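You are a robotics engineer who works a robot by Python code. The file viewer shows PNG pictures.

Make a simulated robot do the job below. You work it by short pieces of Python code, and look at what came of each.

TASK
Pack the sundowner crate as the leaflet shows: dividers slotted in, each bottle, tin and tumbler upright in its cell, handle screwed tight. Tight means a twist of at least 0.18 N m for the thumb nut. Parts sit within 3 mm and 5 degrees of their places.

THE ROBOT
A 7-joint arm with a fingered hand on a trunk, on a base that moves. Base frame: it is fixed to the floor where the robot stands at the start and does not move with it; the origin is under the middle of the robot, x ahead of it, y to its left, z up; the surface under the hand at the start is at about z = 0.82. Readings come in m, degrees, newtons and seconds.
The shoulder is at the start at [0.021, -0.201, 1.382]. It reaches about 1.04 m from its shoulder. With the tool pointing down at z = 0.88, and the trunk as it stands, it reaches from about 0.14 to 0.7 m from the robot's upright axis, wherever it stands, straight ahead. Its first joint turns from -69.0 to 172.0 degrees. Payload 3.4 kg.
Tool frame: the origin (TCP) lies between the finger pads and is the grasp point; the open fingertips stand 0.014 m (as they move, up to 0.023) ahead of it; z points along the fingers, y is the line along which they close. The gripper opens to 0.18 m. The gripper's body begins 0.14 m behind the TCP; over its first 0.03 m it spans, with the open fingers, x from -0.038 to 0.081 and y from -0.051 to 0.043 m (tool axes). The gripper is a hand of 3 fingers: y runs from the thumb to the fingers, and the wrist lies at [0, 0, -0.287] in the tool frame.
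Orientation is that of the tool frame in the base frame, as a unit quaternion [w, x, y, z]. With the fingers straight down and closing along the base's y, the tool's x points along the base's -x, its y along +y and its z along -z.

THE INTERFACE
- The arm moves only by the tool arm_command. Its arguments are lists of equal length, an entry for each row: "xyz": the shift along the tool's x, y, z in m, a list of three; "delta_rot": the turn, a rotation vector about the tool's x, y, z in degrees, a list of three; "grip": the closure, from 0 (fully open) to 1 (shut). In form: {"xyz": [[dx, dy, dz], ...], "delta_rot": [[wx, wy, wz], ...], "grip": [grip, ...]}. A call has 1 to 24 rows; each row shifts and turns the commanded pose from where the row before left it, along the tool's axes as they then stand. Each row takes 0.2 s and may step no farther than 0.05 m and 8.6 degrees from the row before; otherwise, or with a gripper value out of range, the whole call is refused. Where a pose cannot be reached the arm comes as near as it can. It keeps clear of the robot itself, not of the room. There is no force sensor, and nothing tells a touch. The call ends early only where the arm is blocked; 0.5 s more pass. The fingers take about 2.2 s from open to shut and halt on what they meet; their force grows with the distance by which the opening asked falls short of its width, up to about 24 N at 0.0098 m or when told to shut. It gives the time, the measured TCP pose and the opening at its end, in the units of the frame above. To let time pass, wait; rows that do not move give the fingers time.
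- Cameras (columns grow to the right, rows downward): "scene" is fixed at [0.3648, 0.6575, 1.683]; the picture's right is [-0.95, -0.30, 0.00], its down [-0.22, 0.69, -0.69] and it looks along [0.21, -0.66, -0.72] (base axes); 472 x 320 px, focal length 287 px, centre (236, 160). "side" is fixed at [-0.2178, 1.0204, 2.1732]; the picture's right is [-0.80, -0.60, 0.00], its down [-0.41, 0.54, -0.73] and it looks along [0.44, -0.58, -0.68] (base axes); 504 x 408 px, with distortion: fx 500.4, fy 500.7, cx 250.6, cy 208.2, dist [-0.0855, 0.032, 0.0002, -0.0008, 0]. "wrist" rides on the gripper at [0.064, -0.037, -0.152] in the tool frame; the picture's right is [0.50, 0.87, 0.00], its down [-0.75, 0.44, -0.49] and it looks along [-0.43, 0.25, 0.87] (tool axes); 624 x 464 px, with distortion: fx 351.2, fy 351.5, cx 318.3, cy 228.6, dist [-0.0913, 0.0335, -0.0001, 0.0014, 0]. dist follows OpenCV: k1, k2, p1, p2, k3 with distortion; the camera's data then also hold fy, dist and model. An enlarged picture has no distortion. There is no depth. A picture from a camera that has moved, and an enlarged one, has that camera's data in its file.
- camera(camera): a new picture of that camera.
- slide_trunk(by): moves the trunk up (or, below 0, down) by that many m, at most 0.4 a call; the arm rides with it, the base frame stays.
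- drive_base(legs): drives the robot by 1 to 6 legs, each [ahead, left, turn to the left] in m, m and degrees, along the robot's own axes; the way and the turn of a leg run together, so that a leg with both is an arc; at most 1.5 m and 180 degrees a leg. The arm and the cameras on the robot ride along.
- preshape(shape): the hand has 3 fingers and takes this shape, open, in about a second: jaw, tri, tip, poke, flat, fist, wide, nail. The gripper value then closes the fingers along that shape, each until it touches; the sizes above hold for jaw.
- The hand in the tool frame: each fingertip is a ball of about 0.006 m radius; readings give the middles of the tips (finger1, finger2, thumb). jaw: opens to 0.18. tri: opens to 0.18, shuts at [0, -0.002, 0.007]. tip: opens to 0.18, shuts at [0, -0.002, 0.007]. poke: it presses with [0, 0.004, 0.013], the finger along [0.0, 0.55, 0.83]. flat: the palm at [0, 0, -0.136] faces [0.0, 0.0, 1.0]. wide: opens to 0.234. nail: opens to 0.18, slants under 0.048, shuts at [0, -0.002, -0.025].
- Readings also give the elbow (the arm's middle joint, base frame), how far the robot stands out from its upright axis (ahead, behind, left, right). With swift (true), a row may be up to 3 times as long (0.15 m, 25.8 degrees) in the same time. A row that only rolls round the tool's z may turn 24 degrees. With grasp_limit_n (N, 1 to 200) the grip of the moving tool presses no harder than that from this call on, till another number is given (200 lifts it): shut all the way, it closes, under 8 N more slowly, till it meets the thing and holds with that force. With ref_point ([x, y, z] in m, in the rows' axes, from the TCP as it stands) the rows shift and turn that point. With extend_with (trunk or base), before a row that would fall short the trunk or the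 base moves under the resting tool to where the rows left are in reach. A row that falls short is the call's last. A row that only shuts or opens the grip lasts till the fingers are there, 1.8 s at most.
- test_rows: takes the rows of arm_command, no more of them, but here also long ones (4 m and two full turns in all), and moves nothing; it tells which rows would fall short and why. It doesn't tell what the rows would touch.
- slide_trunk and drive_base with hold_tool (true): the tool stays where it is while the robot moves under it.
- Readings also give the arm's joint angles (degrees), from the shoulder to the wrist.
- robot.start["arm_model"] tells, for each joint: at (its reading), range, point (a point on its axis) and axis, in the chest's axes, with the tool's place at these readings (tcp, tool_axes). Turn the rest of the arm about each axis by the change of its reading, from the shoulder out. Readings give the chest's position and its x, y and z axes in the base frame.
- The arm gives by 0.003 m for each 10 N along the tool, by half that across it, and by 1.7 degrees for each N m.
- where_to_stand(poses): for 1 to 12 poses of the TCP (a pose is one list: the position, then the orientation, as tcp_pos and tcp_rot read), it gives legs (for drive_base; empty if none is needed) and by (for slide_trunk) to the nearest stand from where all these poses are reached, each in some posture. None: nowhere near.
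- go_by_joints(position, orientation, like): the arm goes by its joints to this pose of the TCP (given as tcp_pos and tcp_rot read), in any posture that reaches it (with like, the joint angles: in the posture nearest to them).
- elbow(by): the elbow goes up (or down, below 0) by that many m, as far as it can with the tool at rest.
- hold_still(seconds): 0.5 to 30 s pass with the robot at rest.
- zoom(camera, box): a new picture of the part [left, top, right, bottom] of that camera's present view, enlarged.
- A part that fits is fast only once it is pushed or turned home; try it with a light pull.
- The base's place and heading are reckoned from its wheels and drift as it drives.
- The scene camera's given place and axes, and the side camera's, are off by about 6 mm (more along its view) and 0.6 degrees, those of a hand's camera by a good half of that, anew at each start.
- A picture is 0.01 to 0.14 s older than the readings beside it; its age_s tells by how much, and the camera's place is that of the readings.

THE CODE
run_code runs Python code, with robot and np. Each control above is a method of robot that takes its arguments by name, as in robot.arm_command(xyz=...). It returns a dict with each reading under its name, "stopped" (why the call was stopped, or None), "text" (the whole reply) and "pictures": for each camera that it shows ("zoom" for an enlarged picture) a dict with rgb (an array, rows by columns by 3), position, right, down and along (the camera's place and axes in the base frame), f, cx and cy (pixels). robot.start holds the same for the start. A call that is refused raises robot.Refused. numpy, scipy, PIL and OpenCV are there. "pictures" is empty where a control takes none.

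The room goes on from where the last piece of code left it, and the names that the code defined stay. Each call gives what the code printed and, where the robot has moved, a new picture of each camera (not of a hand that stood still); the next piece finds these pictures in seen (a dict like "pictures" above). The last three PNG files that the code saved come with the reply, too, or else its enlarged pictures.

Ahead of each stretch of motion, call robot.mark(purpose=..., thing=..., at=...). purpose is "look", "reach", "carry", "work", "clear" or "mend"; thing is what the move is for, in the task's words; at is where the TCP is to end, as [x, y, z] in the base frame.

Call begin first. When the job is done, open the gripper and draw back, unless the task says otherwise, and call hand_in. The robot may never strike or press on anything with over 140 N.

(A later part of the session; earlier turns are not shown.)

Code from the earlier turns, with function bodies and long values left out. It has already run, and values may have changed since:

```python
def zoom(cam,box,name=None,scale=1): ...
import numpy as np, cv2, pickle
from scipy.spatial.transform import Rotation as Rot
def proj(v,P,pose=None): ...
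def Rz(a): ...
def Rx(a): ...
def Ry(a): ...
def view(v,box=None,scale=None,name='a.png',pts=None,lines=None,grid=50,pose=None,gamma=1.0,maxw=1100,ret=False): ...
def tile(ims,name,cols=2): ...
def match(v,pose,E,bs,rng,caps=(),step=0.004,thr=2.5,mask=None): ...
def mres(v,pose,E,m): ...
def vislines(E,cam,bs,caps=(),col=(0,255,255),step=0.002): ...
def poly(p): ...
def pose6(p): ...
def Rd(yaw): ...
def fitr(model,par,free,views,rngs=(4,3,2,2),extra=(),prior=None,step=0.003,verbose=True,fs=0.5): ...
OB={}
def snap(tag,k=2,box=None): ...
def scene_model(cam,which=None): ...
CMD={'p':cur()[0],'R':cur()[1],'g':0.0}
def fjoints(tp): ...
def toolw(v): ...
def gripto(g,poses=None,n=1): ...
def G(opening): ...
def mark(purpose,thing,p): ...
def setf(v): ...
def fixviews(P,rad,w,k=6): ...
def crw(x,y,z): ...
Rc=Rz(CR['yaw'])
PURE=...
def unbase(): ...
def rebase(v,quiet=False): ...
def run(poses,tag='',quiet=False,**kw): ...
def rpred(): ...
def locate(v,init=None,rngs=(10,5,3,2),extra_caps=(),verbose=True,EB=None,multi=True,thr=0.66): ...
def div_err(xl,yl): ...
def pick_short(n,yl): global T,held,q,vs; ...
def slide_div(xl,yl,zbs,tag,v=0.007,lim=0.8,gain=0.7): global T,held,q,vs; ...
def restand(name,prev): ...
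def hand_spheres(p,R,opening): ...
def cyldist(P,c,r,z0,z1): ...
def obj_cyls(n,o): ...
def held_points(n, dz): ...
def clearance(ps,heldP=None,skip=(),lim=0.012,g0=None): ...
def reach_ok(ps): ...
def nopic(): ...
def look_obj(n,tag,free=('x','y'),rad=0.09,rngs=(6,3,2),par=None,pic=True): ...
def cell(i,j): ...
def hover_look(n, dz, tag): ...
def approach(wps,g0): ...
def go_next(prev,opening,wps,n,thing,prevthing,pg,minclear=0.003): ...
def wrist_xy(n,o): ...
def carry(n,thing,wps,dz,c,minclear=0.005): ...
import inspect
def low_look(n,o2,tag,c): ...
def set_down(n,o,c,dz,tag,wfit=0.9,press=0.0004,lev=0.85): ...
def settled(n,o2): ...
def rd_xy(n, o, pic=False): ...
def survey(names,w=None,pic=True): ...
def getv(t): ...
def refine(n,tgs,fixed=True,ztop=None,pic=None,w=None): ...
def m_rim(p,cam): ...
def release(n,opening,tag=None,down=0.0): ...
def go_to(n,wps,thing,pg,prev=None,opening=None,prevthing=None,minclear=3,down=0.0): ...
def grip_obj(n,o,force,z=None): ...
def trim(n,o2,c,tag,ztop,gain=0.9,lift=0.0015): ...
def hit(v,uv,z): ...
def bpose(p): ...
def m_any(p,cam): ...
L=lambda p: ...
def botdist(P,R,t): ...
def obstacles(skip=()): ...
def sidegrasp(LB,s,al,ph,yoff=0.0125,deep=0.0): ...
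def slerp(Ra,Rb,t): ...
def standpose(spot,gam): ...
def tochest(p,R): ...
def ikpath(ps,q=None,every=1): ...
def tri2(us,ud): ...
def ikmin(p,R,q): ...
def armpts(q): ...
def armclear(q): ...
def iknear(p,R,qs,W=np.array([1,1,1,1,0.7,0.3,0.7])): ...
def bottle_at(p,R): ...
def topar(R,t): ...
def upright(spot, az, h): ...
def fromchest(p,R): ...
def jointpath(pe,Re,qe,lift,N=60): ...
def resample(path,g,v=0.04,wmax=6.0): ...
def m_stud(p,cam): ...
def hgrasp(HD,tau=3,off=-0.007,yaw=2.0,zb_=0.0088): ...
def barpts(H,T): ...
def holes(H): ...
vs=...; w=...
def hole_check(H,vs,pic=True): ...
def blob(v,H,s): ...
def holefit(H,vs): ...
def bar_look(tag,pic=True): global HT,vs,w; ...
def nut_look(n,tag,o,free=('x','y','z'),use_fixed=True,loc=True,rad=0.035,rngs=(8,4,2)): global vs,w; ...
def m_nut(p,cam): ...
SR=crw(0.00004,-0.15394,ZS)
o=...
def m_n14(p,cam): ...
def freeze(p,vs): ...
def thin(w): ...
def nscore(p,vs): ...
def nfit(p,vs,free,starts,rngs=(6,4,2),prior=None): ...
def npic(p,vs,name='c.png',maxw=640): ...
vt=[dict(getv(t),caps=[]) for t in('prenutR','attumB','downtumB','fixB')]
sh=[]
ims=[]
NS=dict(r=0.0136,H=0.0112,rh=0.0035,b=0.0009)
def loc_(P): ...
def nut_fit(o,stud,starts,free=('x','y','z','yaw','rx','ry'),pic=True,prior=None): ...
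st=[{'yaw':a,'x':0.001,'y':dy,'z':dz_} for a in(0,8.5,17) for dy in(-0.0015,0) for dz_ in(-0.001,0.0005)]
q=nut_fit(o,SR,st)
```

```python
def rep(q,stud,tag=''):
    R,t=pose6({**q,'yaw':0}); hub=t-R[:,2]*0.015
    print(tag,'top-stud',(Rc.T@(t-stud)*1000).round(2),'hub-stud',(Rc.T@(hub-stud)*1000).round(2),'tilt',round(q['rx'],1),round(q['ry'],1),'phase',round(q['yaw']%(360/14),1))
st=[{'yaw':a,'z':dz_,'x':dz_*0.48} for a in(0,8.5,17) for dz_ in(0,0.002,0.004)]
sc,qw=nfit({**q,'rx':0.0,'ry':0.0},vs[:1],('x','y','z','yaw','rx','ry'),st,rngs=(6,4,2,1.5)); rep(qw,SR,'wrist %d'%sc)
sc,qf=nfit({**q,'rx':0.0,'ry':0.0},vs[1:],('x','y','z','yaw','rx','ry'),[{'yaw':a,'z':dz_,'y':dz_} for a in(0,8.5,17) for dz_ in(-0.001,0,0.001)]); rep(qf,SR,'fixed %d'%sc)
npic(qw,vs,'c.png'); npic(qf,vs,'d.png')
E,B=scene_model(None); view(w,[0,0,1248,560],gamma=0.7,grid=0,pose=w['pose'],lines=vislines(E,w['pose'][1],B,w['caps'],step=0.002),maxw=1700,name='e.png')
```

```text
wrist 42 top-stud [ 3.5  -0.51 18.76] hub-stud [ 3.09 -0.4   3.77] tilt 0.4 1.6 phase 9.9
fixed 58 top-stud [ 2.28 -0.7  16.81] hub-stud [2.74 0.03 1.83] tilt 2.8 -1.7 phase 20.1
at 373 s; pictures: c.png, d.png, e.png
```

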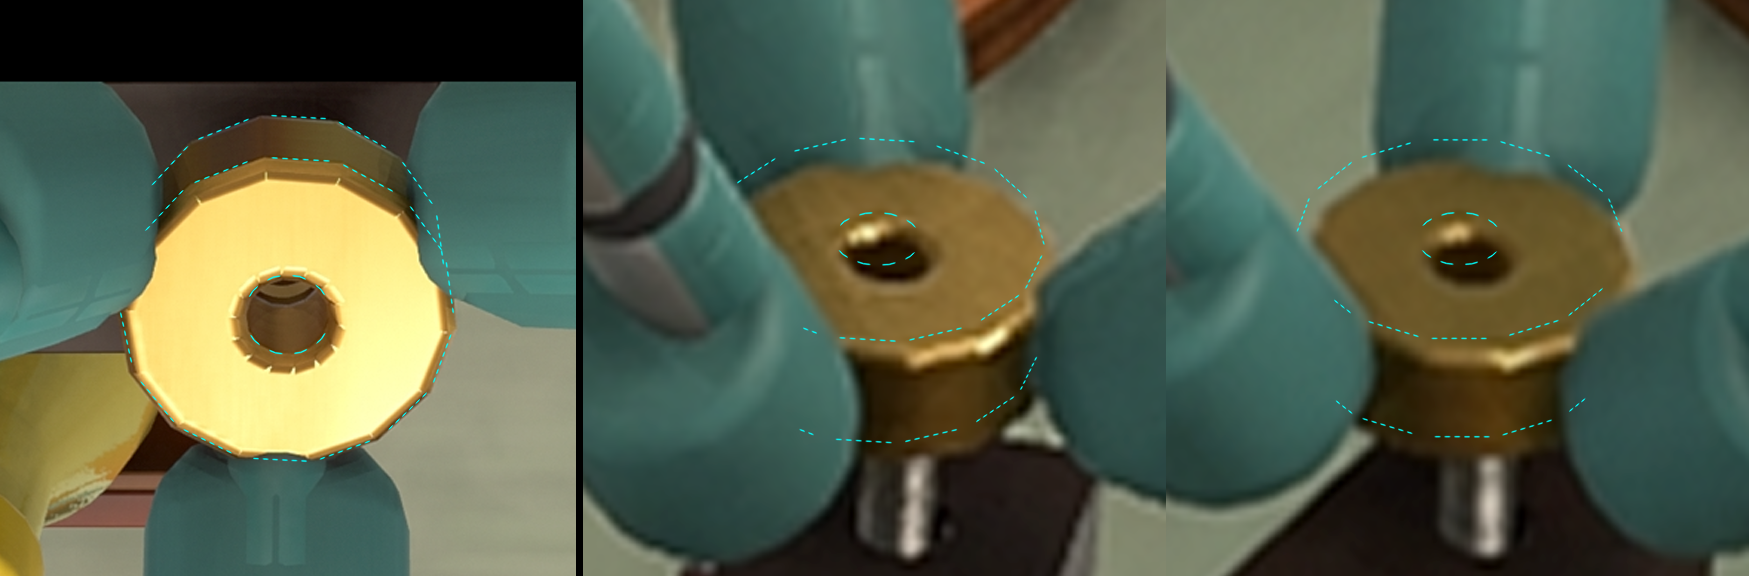

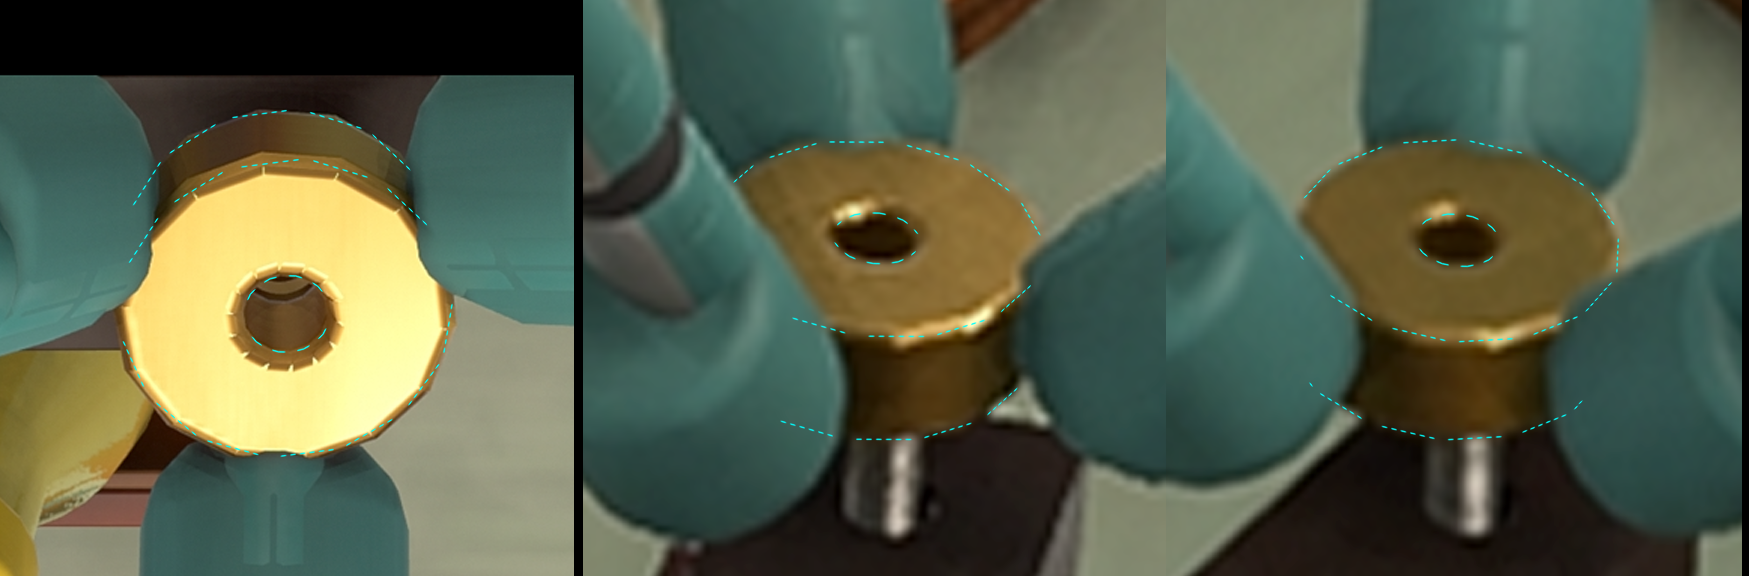

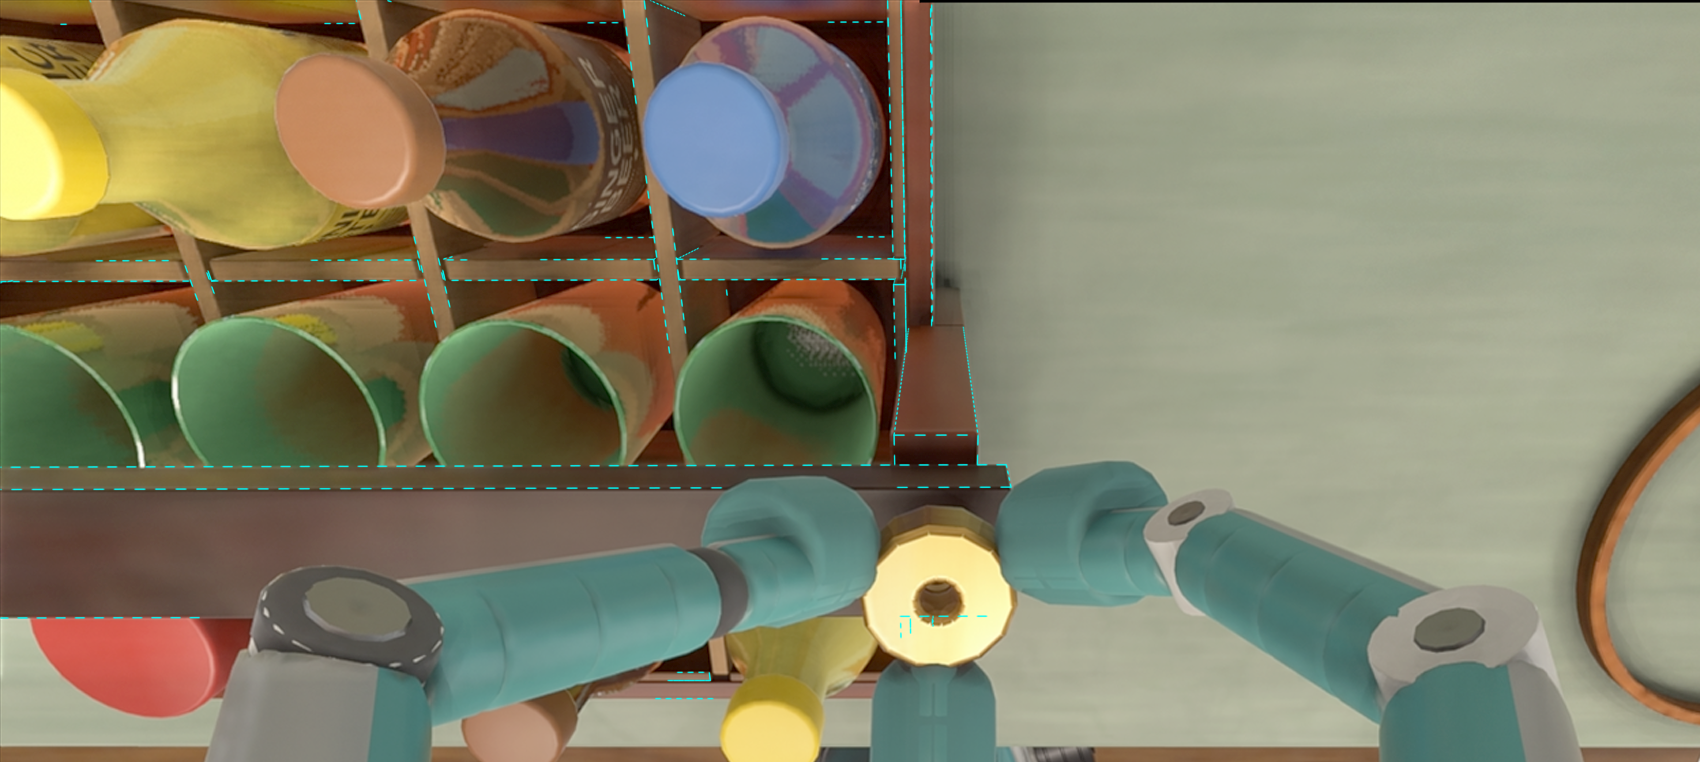

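```python
NS.update(r=0.0138)
def nut_see(tag,q,stud,starts=None,loc=True,free=('x','y','z','yaw','rx','ry'),prior=None,pic=True):
    global w,vs
    w=snap(tag,2); w['pose']=rpred(); setf(w); pr=toolw(w)[0]; c0=np.array([q['x'],q['y'],q['z']-0.005])
    if loc:
        locate(w,init=rpred(),thr=0.6,extra_caps=[(c0,c0,0.017)])
        if np.linalg.norm(toolw(w)[0]-pr)>0.0045: print('  wrist fit rejected',(toolw(w)[0]-pr)*1000); w['pose']=rpred(); setf(w)
    uv=proj(w,c0[None],w['pose'])[0]/2; z=zoom('wrist',[uv[0]-78,uv[1]-58,uv[0]+78,uv[1]+58]); z=dict(z,cam='wrist',pose=w['pose'],caps=[],rs=1.5,tag=tag)
    vs=[z]+fixviews(c0,0.035,w); rebase(w); NV[tag]=vs
    return nut_fit(q,stud,starts or [{'yaw':a,'z':d} for a in(0,8.5,17) for d in(-0.001,0.001)],free=free,prior=prior or {'rx':2,'ry':2},pic=pic)
NV={}
p0=CMD['p'].copy(); Rg=CMD['R'].copy(); d=Rc@np.array([-0.0027,0.0003,0])
r=run([(p0+d*0.7,Rg,1.0),(p0+d+[0,0,-0.0003],Rg,1.0)],'alignnutR',quiet=True); print(r['fingertips'])
q={**qw,'x':SR[0],'y':SR[1],'z':SR[2]+0.0166,'rx':0.0,'ry':0.0}
q=nut_see('alignnutR',q,SR)
```

```text
[[0.0172, 0.0086, 0.0078], [-0.0112, 0.0074, 0.007], [-0.0005, -0.0178, 0.0071]]
  wrist fit score 0.72 of 688
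  tool (vision) [ 0.5208 -0.1068  1.0705] (149.93, [0.49, -0.39]) minus commanded: mm [-0.03 -0.1   0.68] deg [-0.39 -0.49 -0.07]
  score 91 top-stud [ 0.85 -0.17 17.38] hub-stud [0.36 0.2  2.4 ] tilt 1.4 1.9 phase 13.2 | nut-tool [ 3.57 -1.2  -2.05]
at 374 s; pictures: scene, wrist, side, c.png
```

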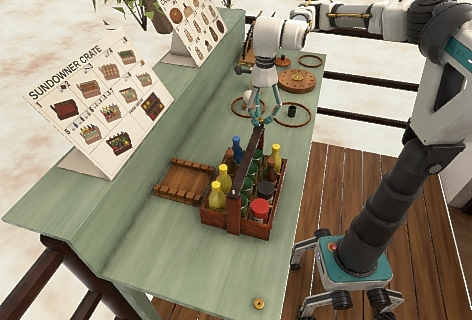

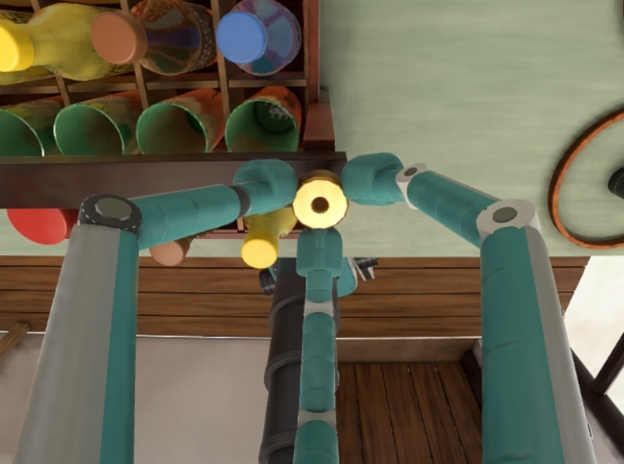

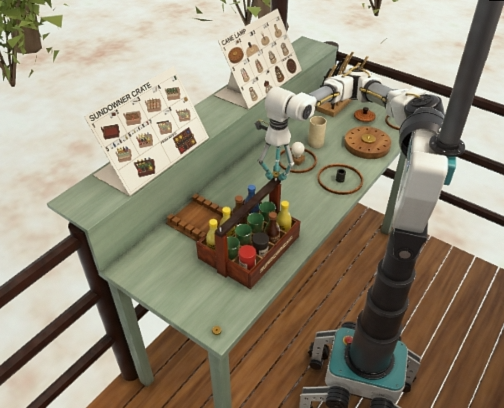

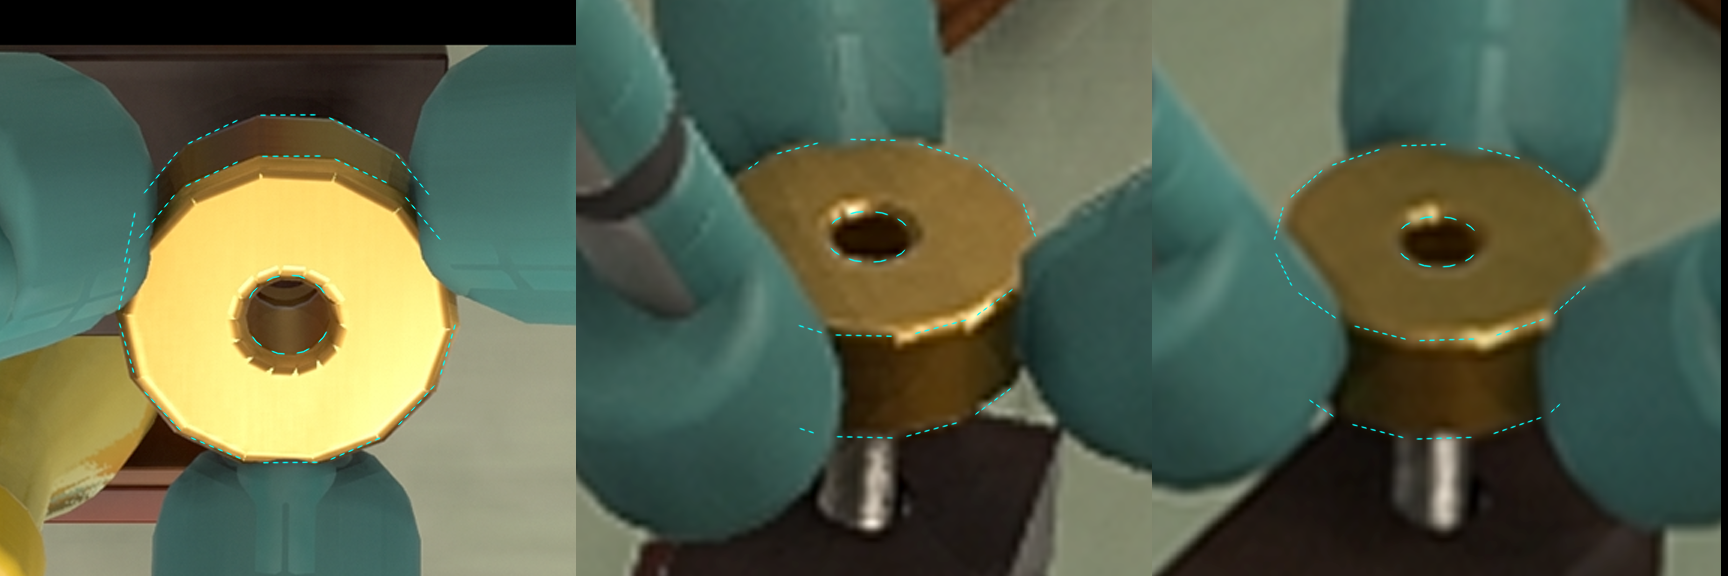

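```python
p0=CMD['p'].copy(); Rg=CMD['R'].copy(); d=Rc@np.array([-0.0005,0,0])
mark('carry','thumb nut',p0-[0,0,0.006]); r=run([(p0+d+[0,0,-z*0.001],Rg,1.0) for z in(1.2,2.6,4,5.2,6)],'onnutR',quiet=True); print(r['fingertips'])
q=nut_see('onnutR',{**q,'x':SR[0],'y':SR[1],'z':SR[2]+0.013},SR,starts=[{'yaw':a,'z':d} for a in(0,8.5,17) for d in(-0.0015,0.0,0.002)])
```

```text
[[0.0161, 0.0091, 0.0072], [-0.0132, 0.0075, 0.0077], [0.0001, -0.0173, 0.0054]]
  wrist fit score 0.72 of 676
  tool (vision) [ 0.5206 -0.107   1.0647] (149.93, [0.47, -0.41]) minus commanded: mm [ 0.31 -0.29  0.85] deg [-0.41 -0.47 -0.07]
  score 106 top-stud [-0.02  0.12 11.69] hub-stud [-0.21  0.16 -3.31] tilt 0.2 0.7 phase 8.7 | nut-tool [ 2.86 -0.74 -1.91]
at 376 s; pictures: scene, wrist, side, c.png
```

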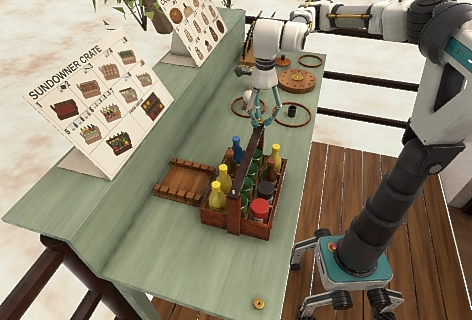

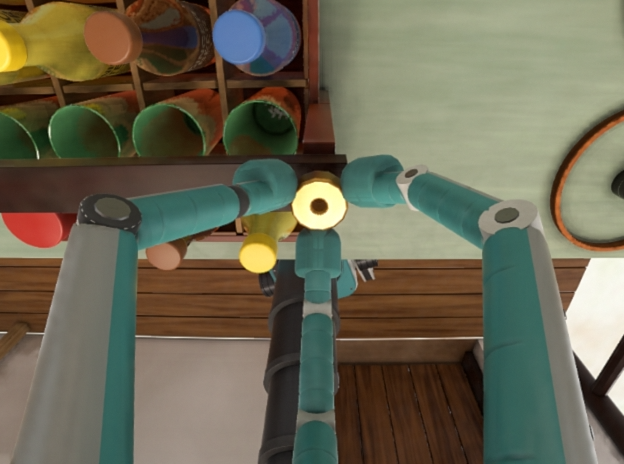

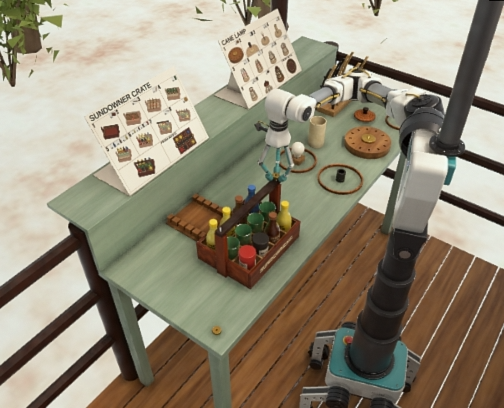

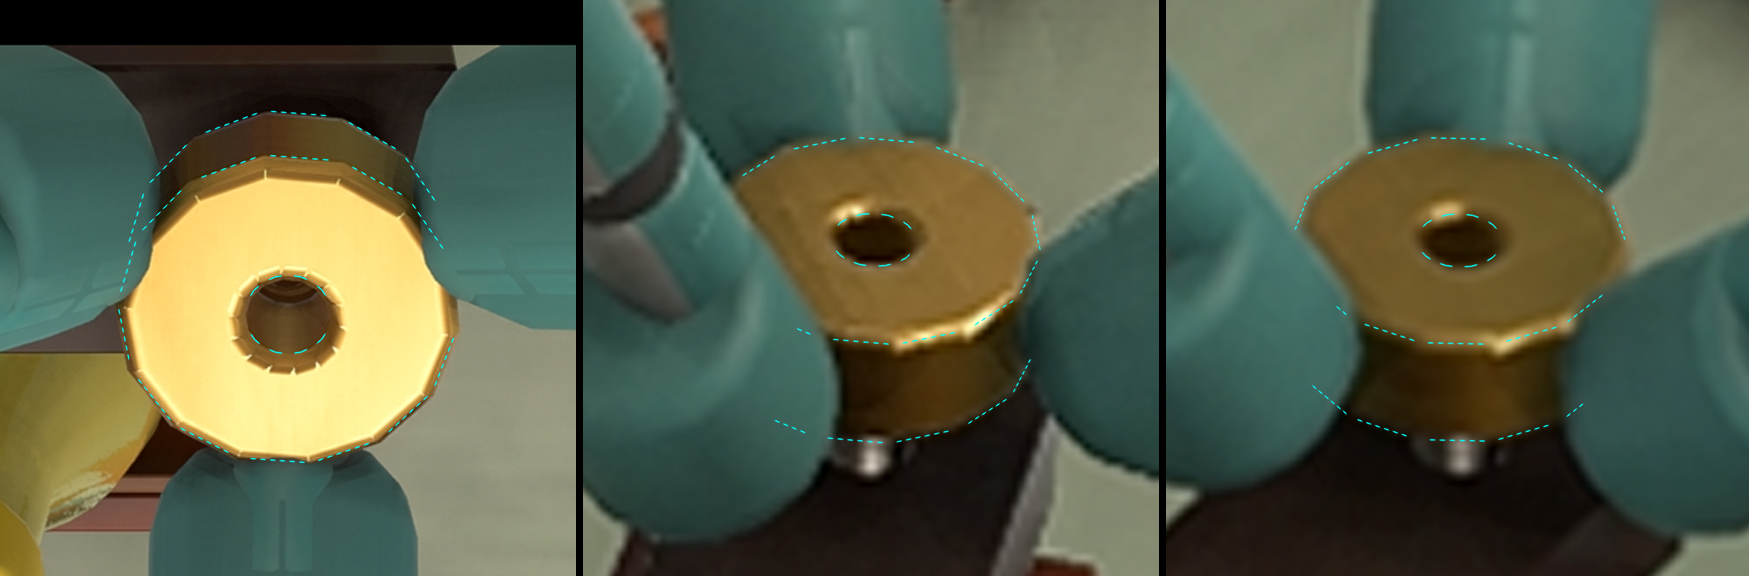

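```python
p0=CMD['p'].copy(); Rg=CMD['R'].copy(); d=np.array([SR[0]-p0[0],SR[1]-p0[1],0])*0.6
r=run([(p0+d*t+[0,0,-0.004*t],Rg,1.0) for t in(0.3,0.6,0.85,1)],'onnutR2',quiet=True); print(r['fingertips'])
q=nut_see('onnutR2',{**q,'x':SR[0],'y':SR[1],'z':SR[2]+0.009},SR,starts=[{'yaw':a,'z':d} for a in(0,8.5,17) for d in(-0.0015,0.0,0.002)])
```

```text
[[0.0161, 0.0091, 0.0072], [-0.0132, 0.0075, 0.0077], [0.0001, -0.0173, 0.0054]]
  wrist fit score 0.72 of 666
  tool (vision) [ 0.5211 -0.107   1.0617] (149.97, [0.43, -0.42]) minus commanded: mm [-0.92  0.21  1.85] deg [-0.42 -0.43 -0.03]
  score 103 top-stud [0.19 0.29 8.24] hub-stud [-0.13  0.37 -6.76] tilt 0.3 1.2 phase 8.6 | nut-tool [ 2.57 -0.54 -2.36]
at 377 s; pictures: scene, wrist, side, c.png
```

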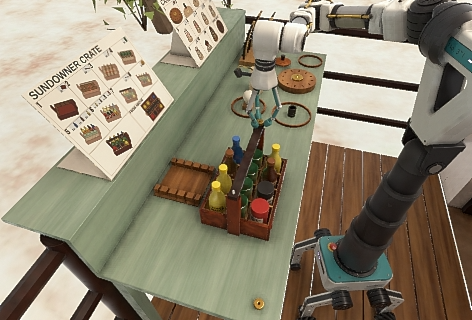

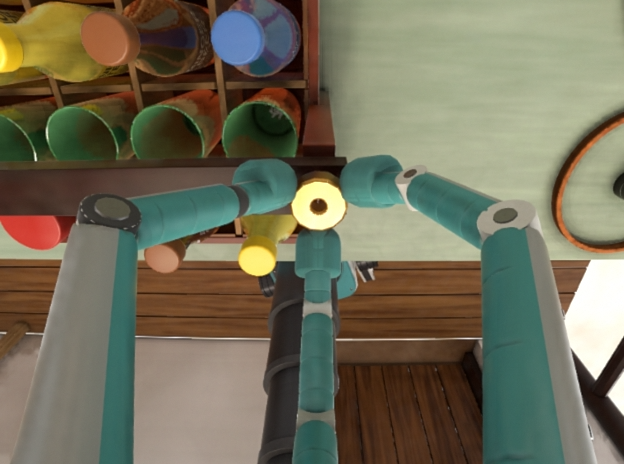

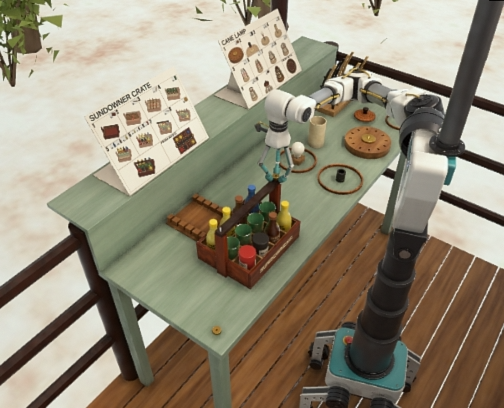

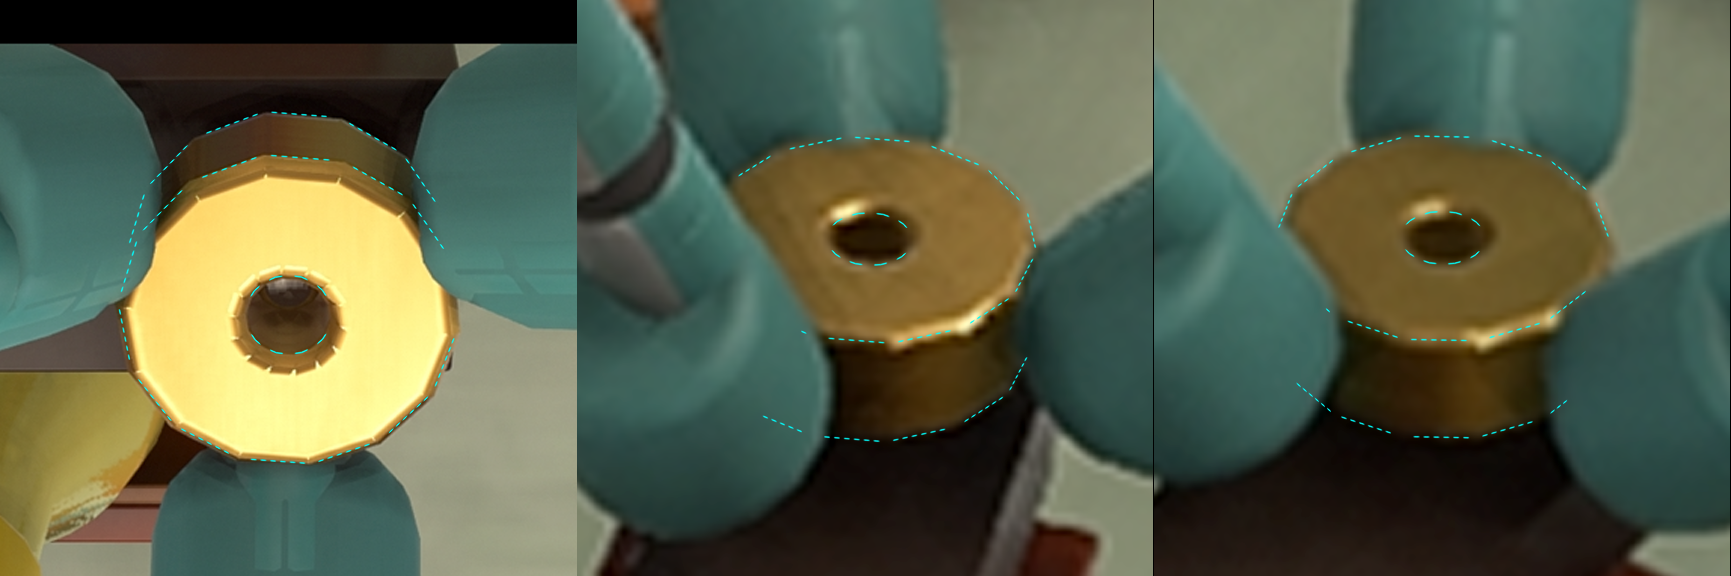

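```python
Rg=Rd(150); pc=np.array([SR[0],SR[1],SR[2]+0.0082]); p0=CMD['p'].copy()
# back to the commanded frame: the hand's usual offset here is about (-0.2,-0.1,+0.7) mm, tilt (-0.4,-0.45) deg
unbase(); pc=pc+[0.0002,0.0001,-0.0005]; Rfix=Rx(0.3)@Ry(0.33)
ps=gripto(G(0.040))+[((CMD['p']+pc)/2,Rfix@Rg,G(0.040)),(pc,Rfix@Rg,G(0.040))]
mark('work','thumb nut',pc); r=run(ps,'centreR',quiet=True); print(r['fingertips'])
q=nut_see('centreR',{**q,'x':SR[0],'y':SR[1],'z':SR[2]+0.007},SR,starts=[{'yaw':a,'z':d} for a in(0,8.5,17) for d in(-0.003,-0.0015,0.0,0.0015)])
```

```text
[[0.0219, 0.0129, 0.0073], [-0.0236, 0.0129, 0.0083], [0.0006, -0.0259, 0.0072]]
  wrist fit score 0.66 of 637
  tool (vision) [ 0.524  -0.108   1.0598] (149.9, [-0.27, 0.04]) minus commanded: mm [ 0.33 -0.24  1.05] deg [-0.26 -0.06 -0.1 ]
  score 115 top-stud [0.17 0.13 8.13] hub-stud [-0.17 -0.03 -6.86] tilt -0.6 1.3 phase 9.4 | nut-tool [-0.36  0.27 -0.62]
at 378 s; pictures: scene, wrist, side, c.png
```

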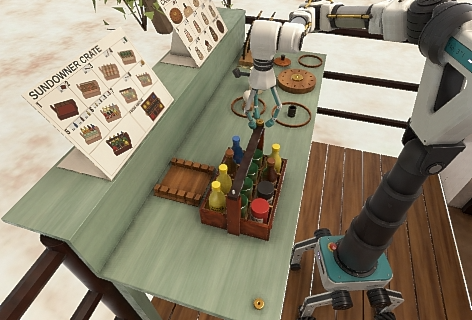

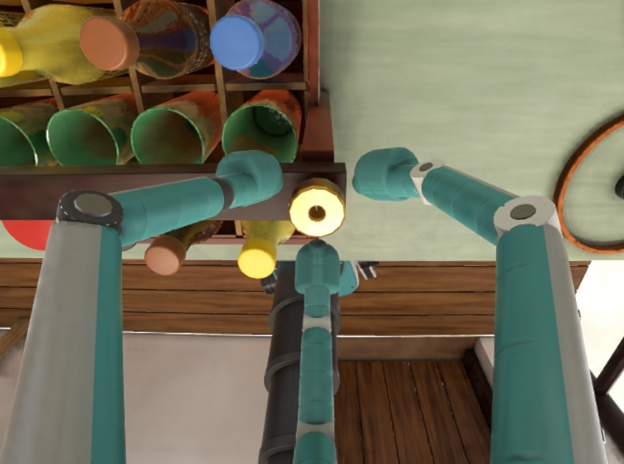

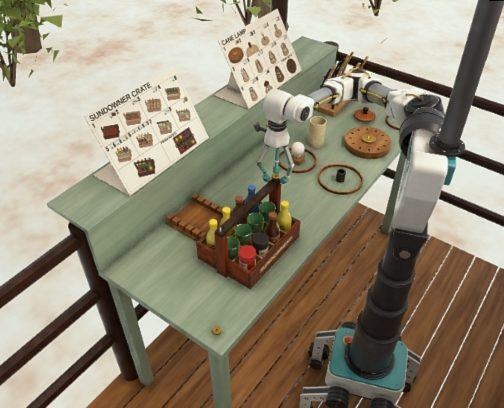

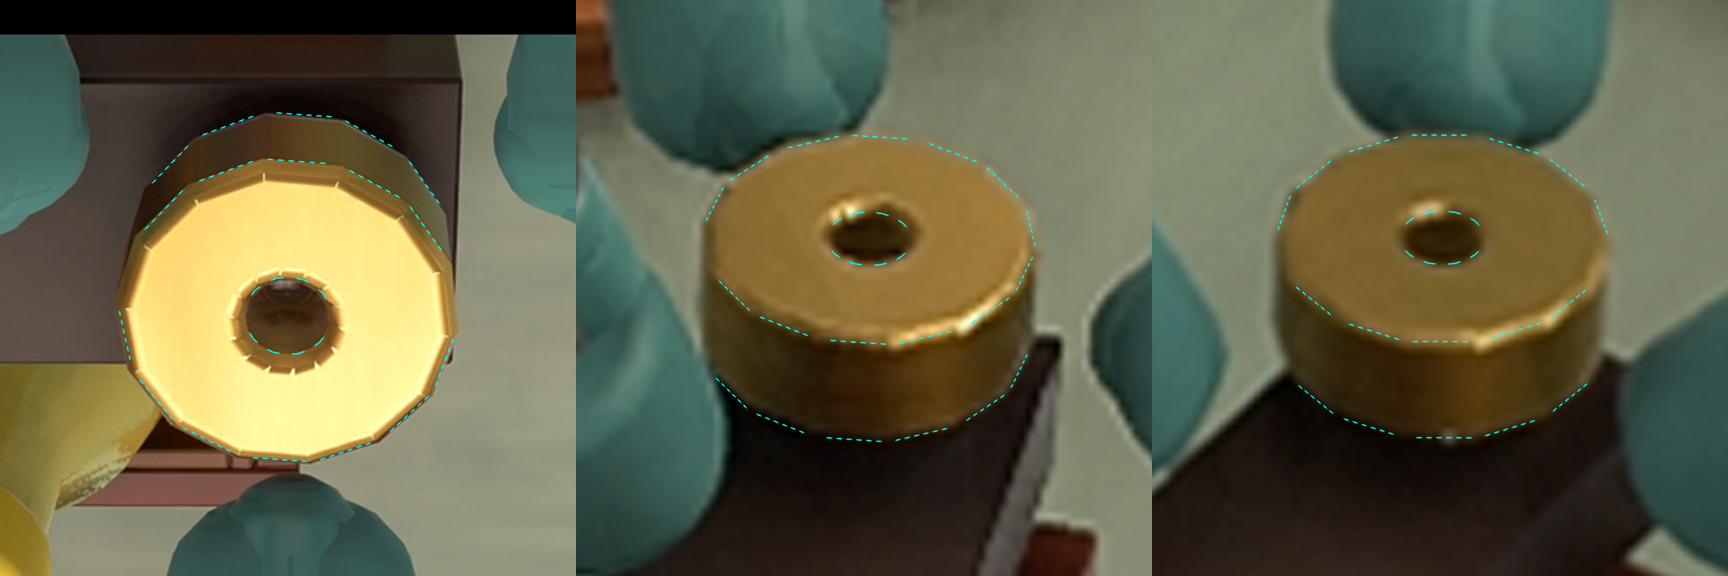

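```python
def rollposes(p,R,g,total,step=24.0):
    n=int(np.ceil((abs(total)+step*0.8)/step)); wts=np.ones(n); wts[0]=wts[-1]=0.6
    if n<3: wts[:]=1
    return [(p.copy(),R@Rz(a),g) for a in np.cumsum(wts)/wts.sum()*total]
def rows(poses,p=None,R=None):
    p=CMD['p'] if p is None else p; R=CMD['R'] if R is None else R; X=[];D=[];G_=[]
    Roff=PURE['R']@CMD['R'].T
    for q_,Q,g in poses:
        X.append(np.round((Roff@R).T@(q_-p),7).tolist()); D.append(np.round(np.degrees(Rot.from_matrix(R.T@Q).as_rotvec()),5).tolist()); G_.append(g); p,R=q_,Q
    return dict(xyz=X,delta_rot=D,grip=G_)
unbase(); p0=CMD['p'].copy(); R0_=CMD['R'].copy()
ps=gripto(1.0)+[(p0-[0,0,0.0006],R0_,1.0)]; ps+=rollposes(ps[-1][0],R0_,1.0,316)
print(np.array(rows(ps)['delta_rot'])[:,2])
mark('work','thumb nut',ps[-1][0]); r=run(ps,'turnR1',grasp_limit_n=12)
q=nut_see('turnR1',{**q,'x':SR[0],'y':SR[1],'z':SR[2]+0.007},SR,starts=[{'yaw':a,'z':d} for a in(0,8.5,17) for d in(-0.003,-0.0015,0.0,0.0015)])
```

```text
[ 0.      0.     14.3636 23.9394 23.9394 23.9394 23.9394 23.9394 23.9394 23.9394 23.9394 23.9394 23.9394 23.9394 23.9394 14.3636]
t 382.5 tcp(world) [ 0.5236 -0.1069  1.0579] yaw/tilt (-165.83, [-0.16, 0.34]) open 0.0225 stopped None
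  q [58.8, 52.8, -59.9, 128.6, 78.0, -104.4, 165.0] tips [[0.0149, 0.0073, 0.007], [-0.0153, 0.0097, 0.0061], [0.0003, -0.0168, 0.0075]] chest z 1.379
  rows 16 read-commanded mm [-0.1   0.86 -0.23] deg [ 0.04 -0.17  0.17]
  wrist fit score 0.71 of 607
  tool (vision) [ 0.523  -0.1076  1.0575] (-165.7, [-0.05, 0.31]) minus commanded: mm [-0.71  0.14 -0.64] deg [ 0.02 -0.28  0.3 ]
  score 65 top-stud [0.2  0.3  7.03] hub-stud [-0.09  0.09 -7.97] tilt -0.8 1.1 phase 5.7 | nut-tool [0.71 0.06 0.57]
at 383 s; pictures: scene, wrist, side, c.png
```

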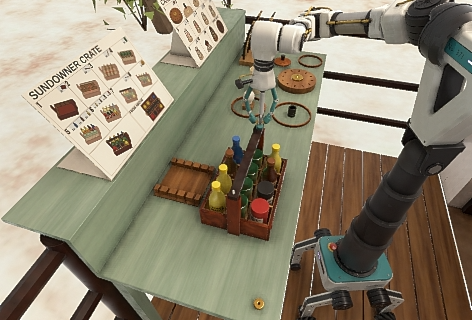

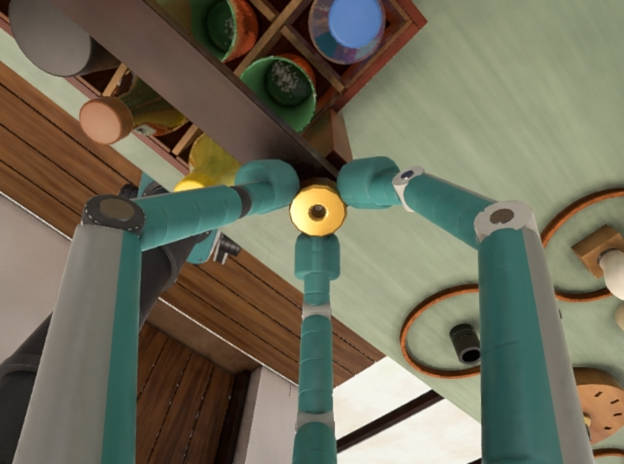

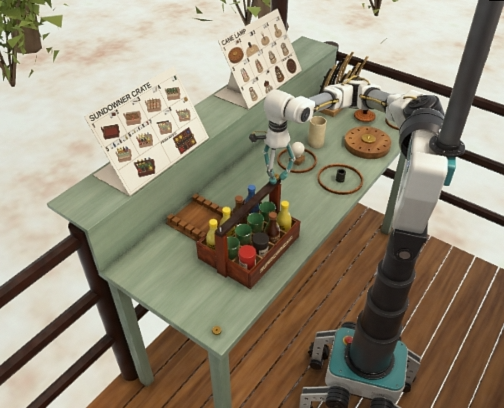

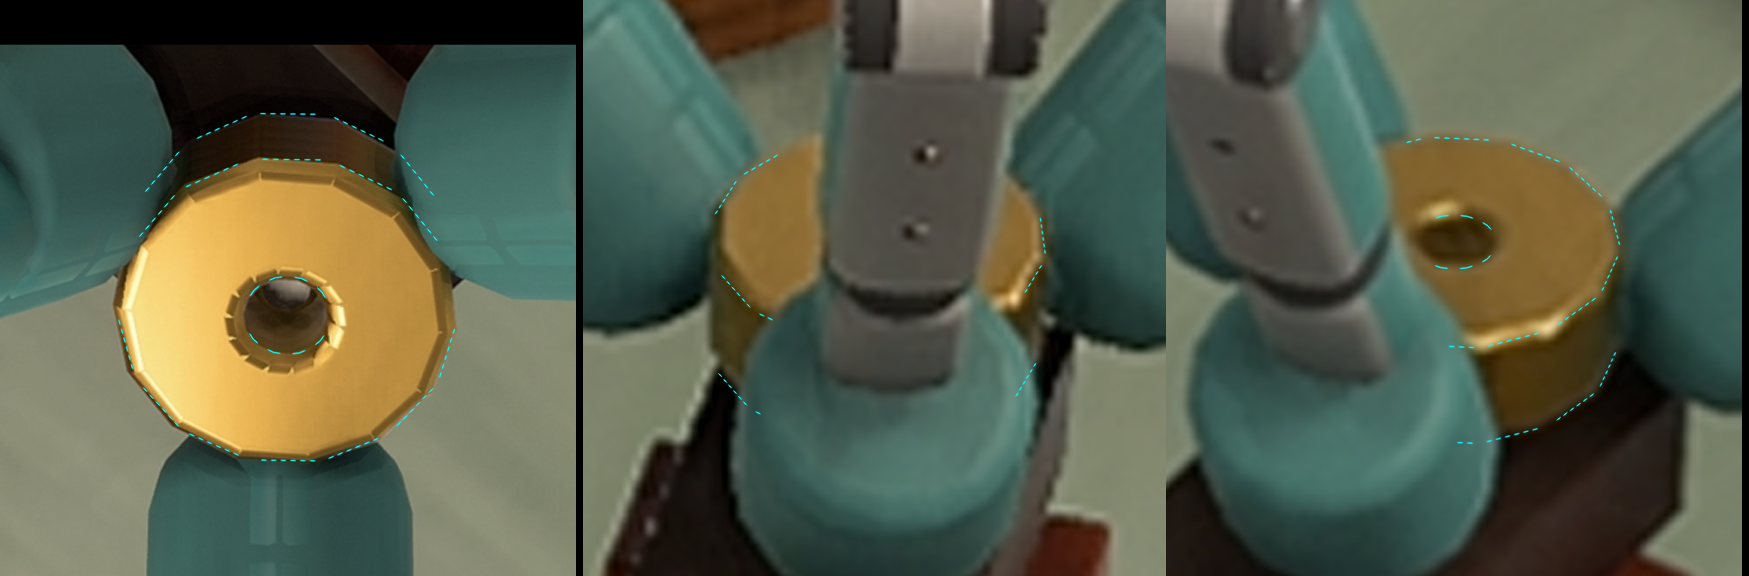

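```python
def stroke(tag,stud,back=330,fwd=330,dzz=-0.0008,force=12,dxy=(0,0),look=True,step=24.0):
    global q
    unbase(); p0=CMD['p'].copy(); R0_=CMD['R'].copy(); go=G(0.038); ph0=q['yaw']; z0=q['z']
    ps=gripto(go)+rollposes(p0,R0_,go,-back); run(ps,tag+'back',quiet=True)
    p1=p0+[dxy[0],dxy[1],dzz]; R1=ps[-1][1]
    ps=[(p1,R1,1.0)]+rollposes(p1,R1,1.0,fwd,step); r=run(ps,tag,grasp_limit_n=force)
    tp=np.array(r['fingertips']); print('  tip twist deg',((np.degrees(np.arctan2(tp[:,1],tp[:,0]))-[30,150,-90]+180)%360-180).round(1))
    if look:
        q=nut_see(tag,{**q,'x':stud[0],'y':stud[1],'z':z0-0.0008,'rx':0.0,'ry':0.0},stud,starts=[{'yaw':a,'z':d} for a in(0,8.5,17) for d in(-0.001,0.0,0.001)],prior={'rx':0.7,'ry':0.7})
        print('  went down mm',round((z0-q['z'])*1000,2),'lag behind the hand (mod 25.7)',round((q['yaw']-(ph0-fwd))%(360/14),1))
mark('work','thumb nut',PURE['p']); stroke('turnR2',SR)
```

```text
t 391.7 tcp(world) [ 0.5244 -0.1079  1.0564] yaw/tilt (-165.95, [-0.27, 0.32]) open 0.0233 stopped None
  q [58.1, 52.6, -59.6, 128.4, 77.5, -104.4, 164.7] tips [[0.0138, 0.0089, 0.007], [-0.0147, 0.0092, 0.0079], [-0.0007, -0.0174, 0.0067]] chest z 1.3823
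  rows 16 read-commanded mm [ 0.69 -0.14 -0.93] deg [ 0.02 -0.06  0.05]
  tip twist deg [ 2.8 -2.  -2.3]
  wrist fit score 0.71 of 611
  tool (vision) [ 0.5235 -0.108   1.0564] (-165.77, [-0.18, 0.29]) minus commanded: mm [-0.13 -0.22 -1.01] deg [-0.01 -0.16  0.23]
  score 64 top-stud [0.19 0.17 6.11] hub-stud [-0.1   0.17 -8.89] tilt -0.0 1.1 phase 11.0 | nut-tool [0.13 0.29 0.82]
  went down mm 0.92 lag behind the hand (mod 25.7) 1.0
at 392 s; pictures: scene, wrist, side, c.png
```

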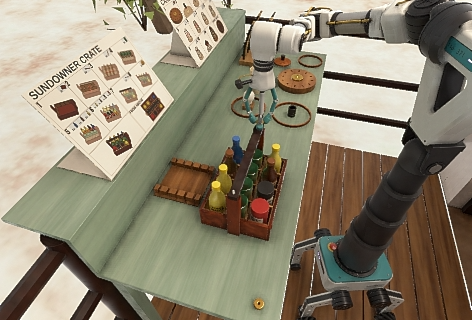

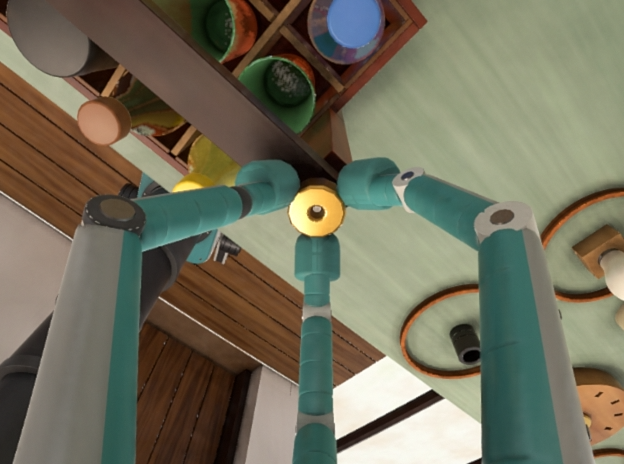

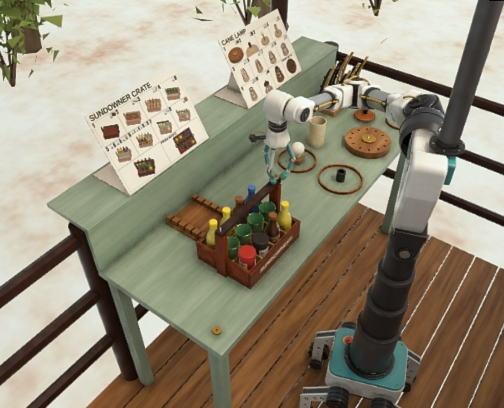

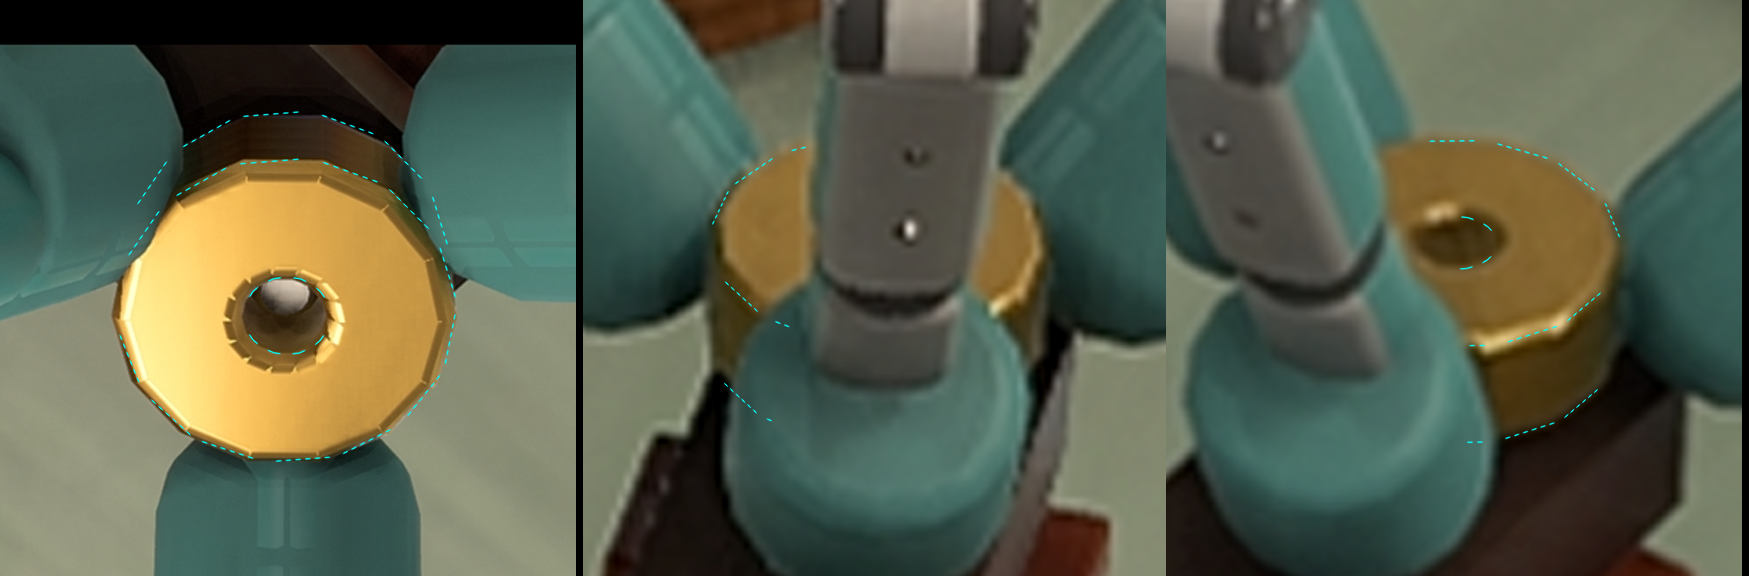

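```python
stroke('turnR3',SR,dzz=-0.0003)
```

```text
t 400.8 tcp(world) [ 0.5253 -0.107   1.0561] yaw/tilt (-166.06, [-0.04, 0.35]) open 0.0237 stopped None
  q [58.1, 52.8, -59.4, 128.8, 77.4, -104.5, 165.1] tips [[0.0136, 0.0078, 0.0074], [-0.0144, 0.0083, 0.0075], [0.0002, -0.0169, 0.0071]] chest z 1.3785
  rows 16 read-commanded mm [ 1.6   0.75 -0.93] deg [ 0.05 -0.29 -0.06]
  tip twist deg [-0.2  0.   0.7]
  wrist fit score 0.72 of 616
  tool (vision) [ 0.5238 -0.1078  1.0556] (-165.97, [0.19, 0.4]) minus commanded: mm [ 0.1  -0.08 -1.51] deg [ 0.1  -0.52  0.03]
  score 66 top-stud [0.26 0.3  5.39] hub-stud [-0.02  0.28 -9.61] tilt -0.1 1.1 phase 8.1 | nut-tool [-0.04  0.28  0.89]
  went down mm 0.72 lag behind the hand (mod 25.7) 18.6
at 401 s; pictures: scene, wrist, side, c.png
```

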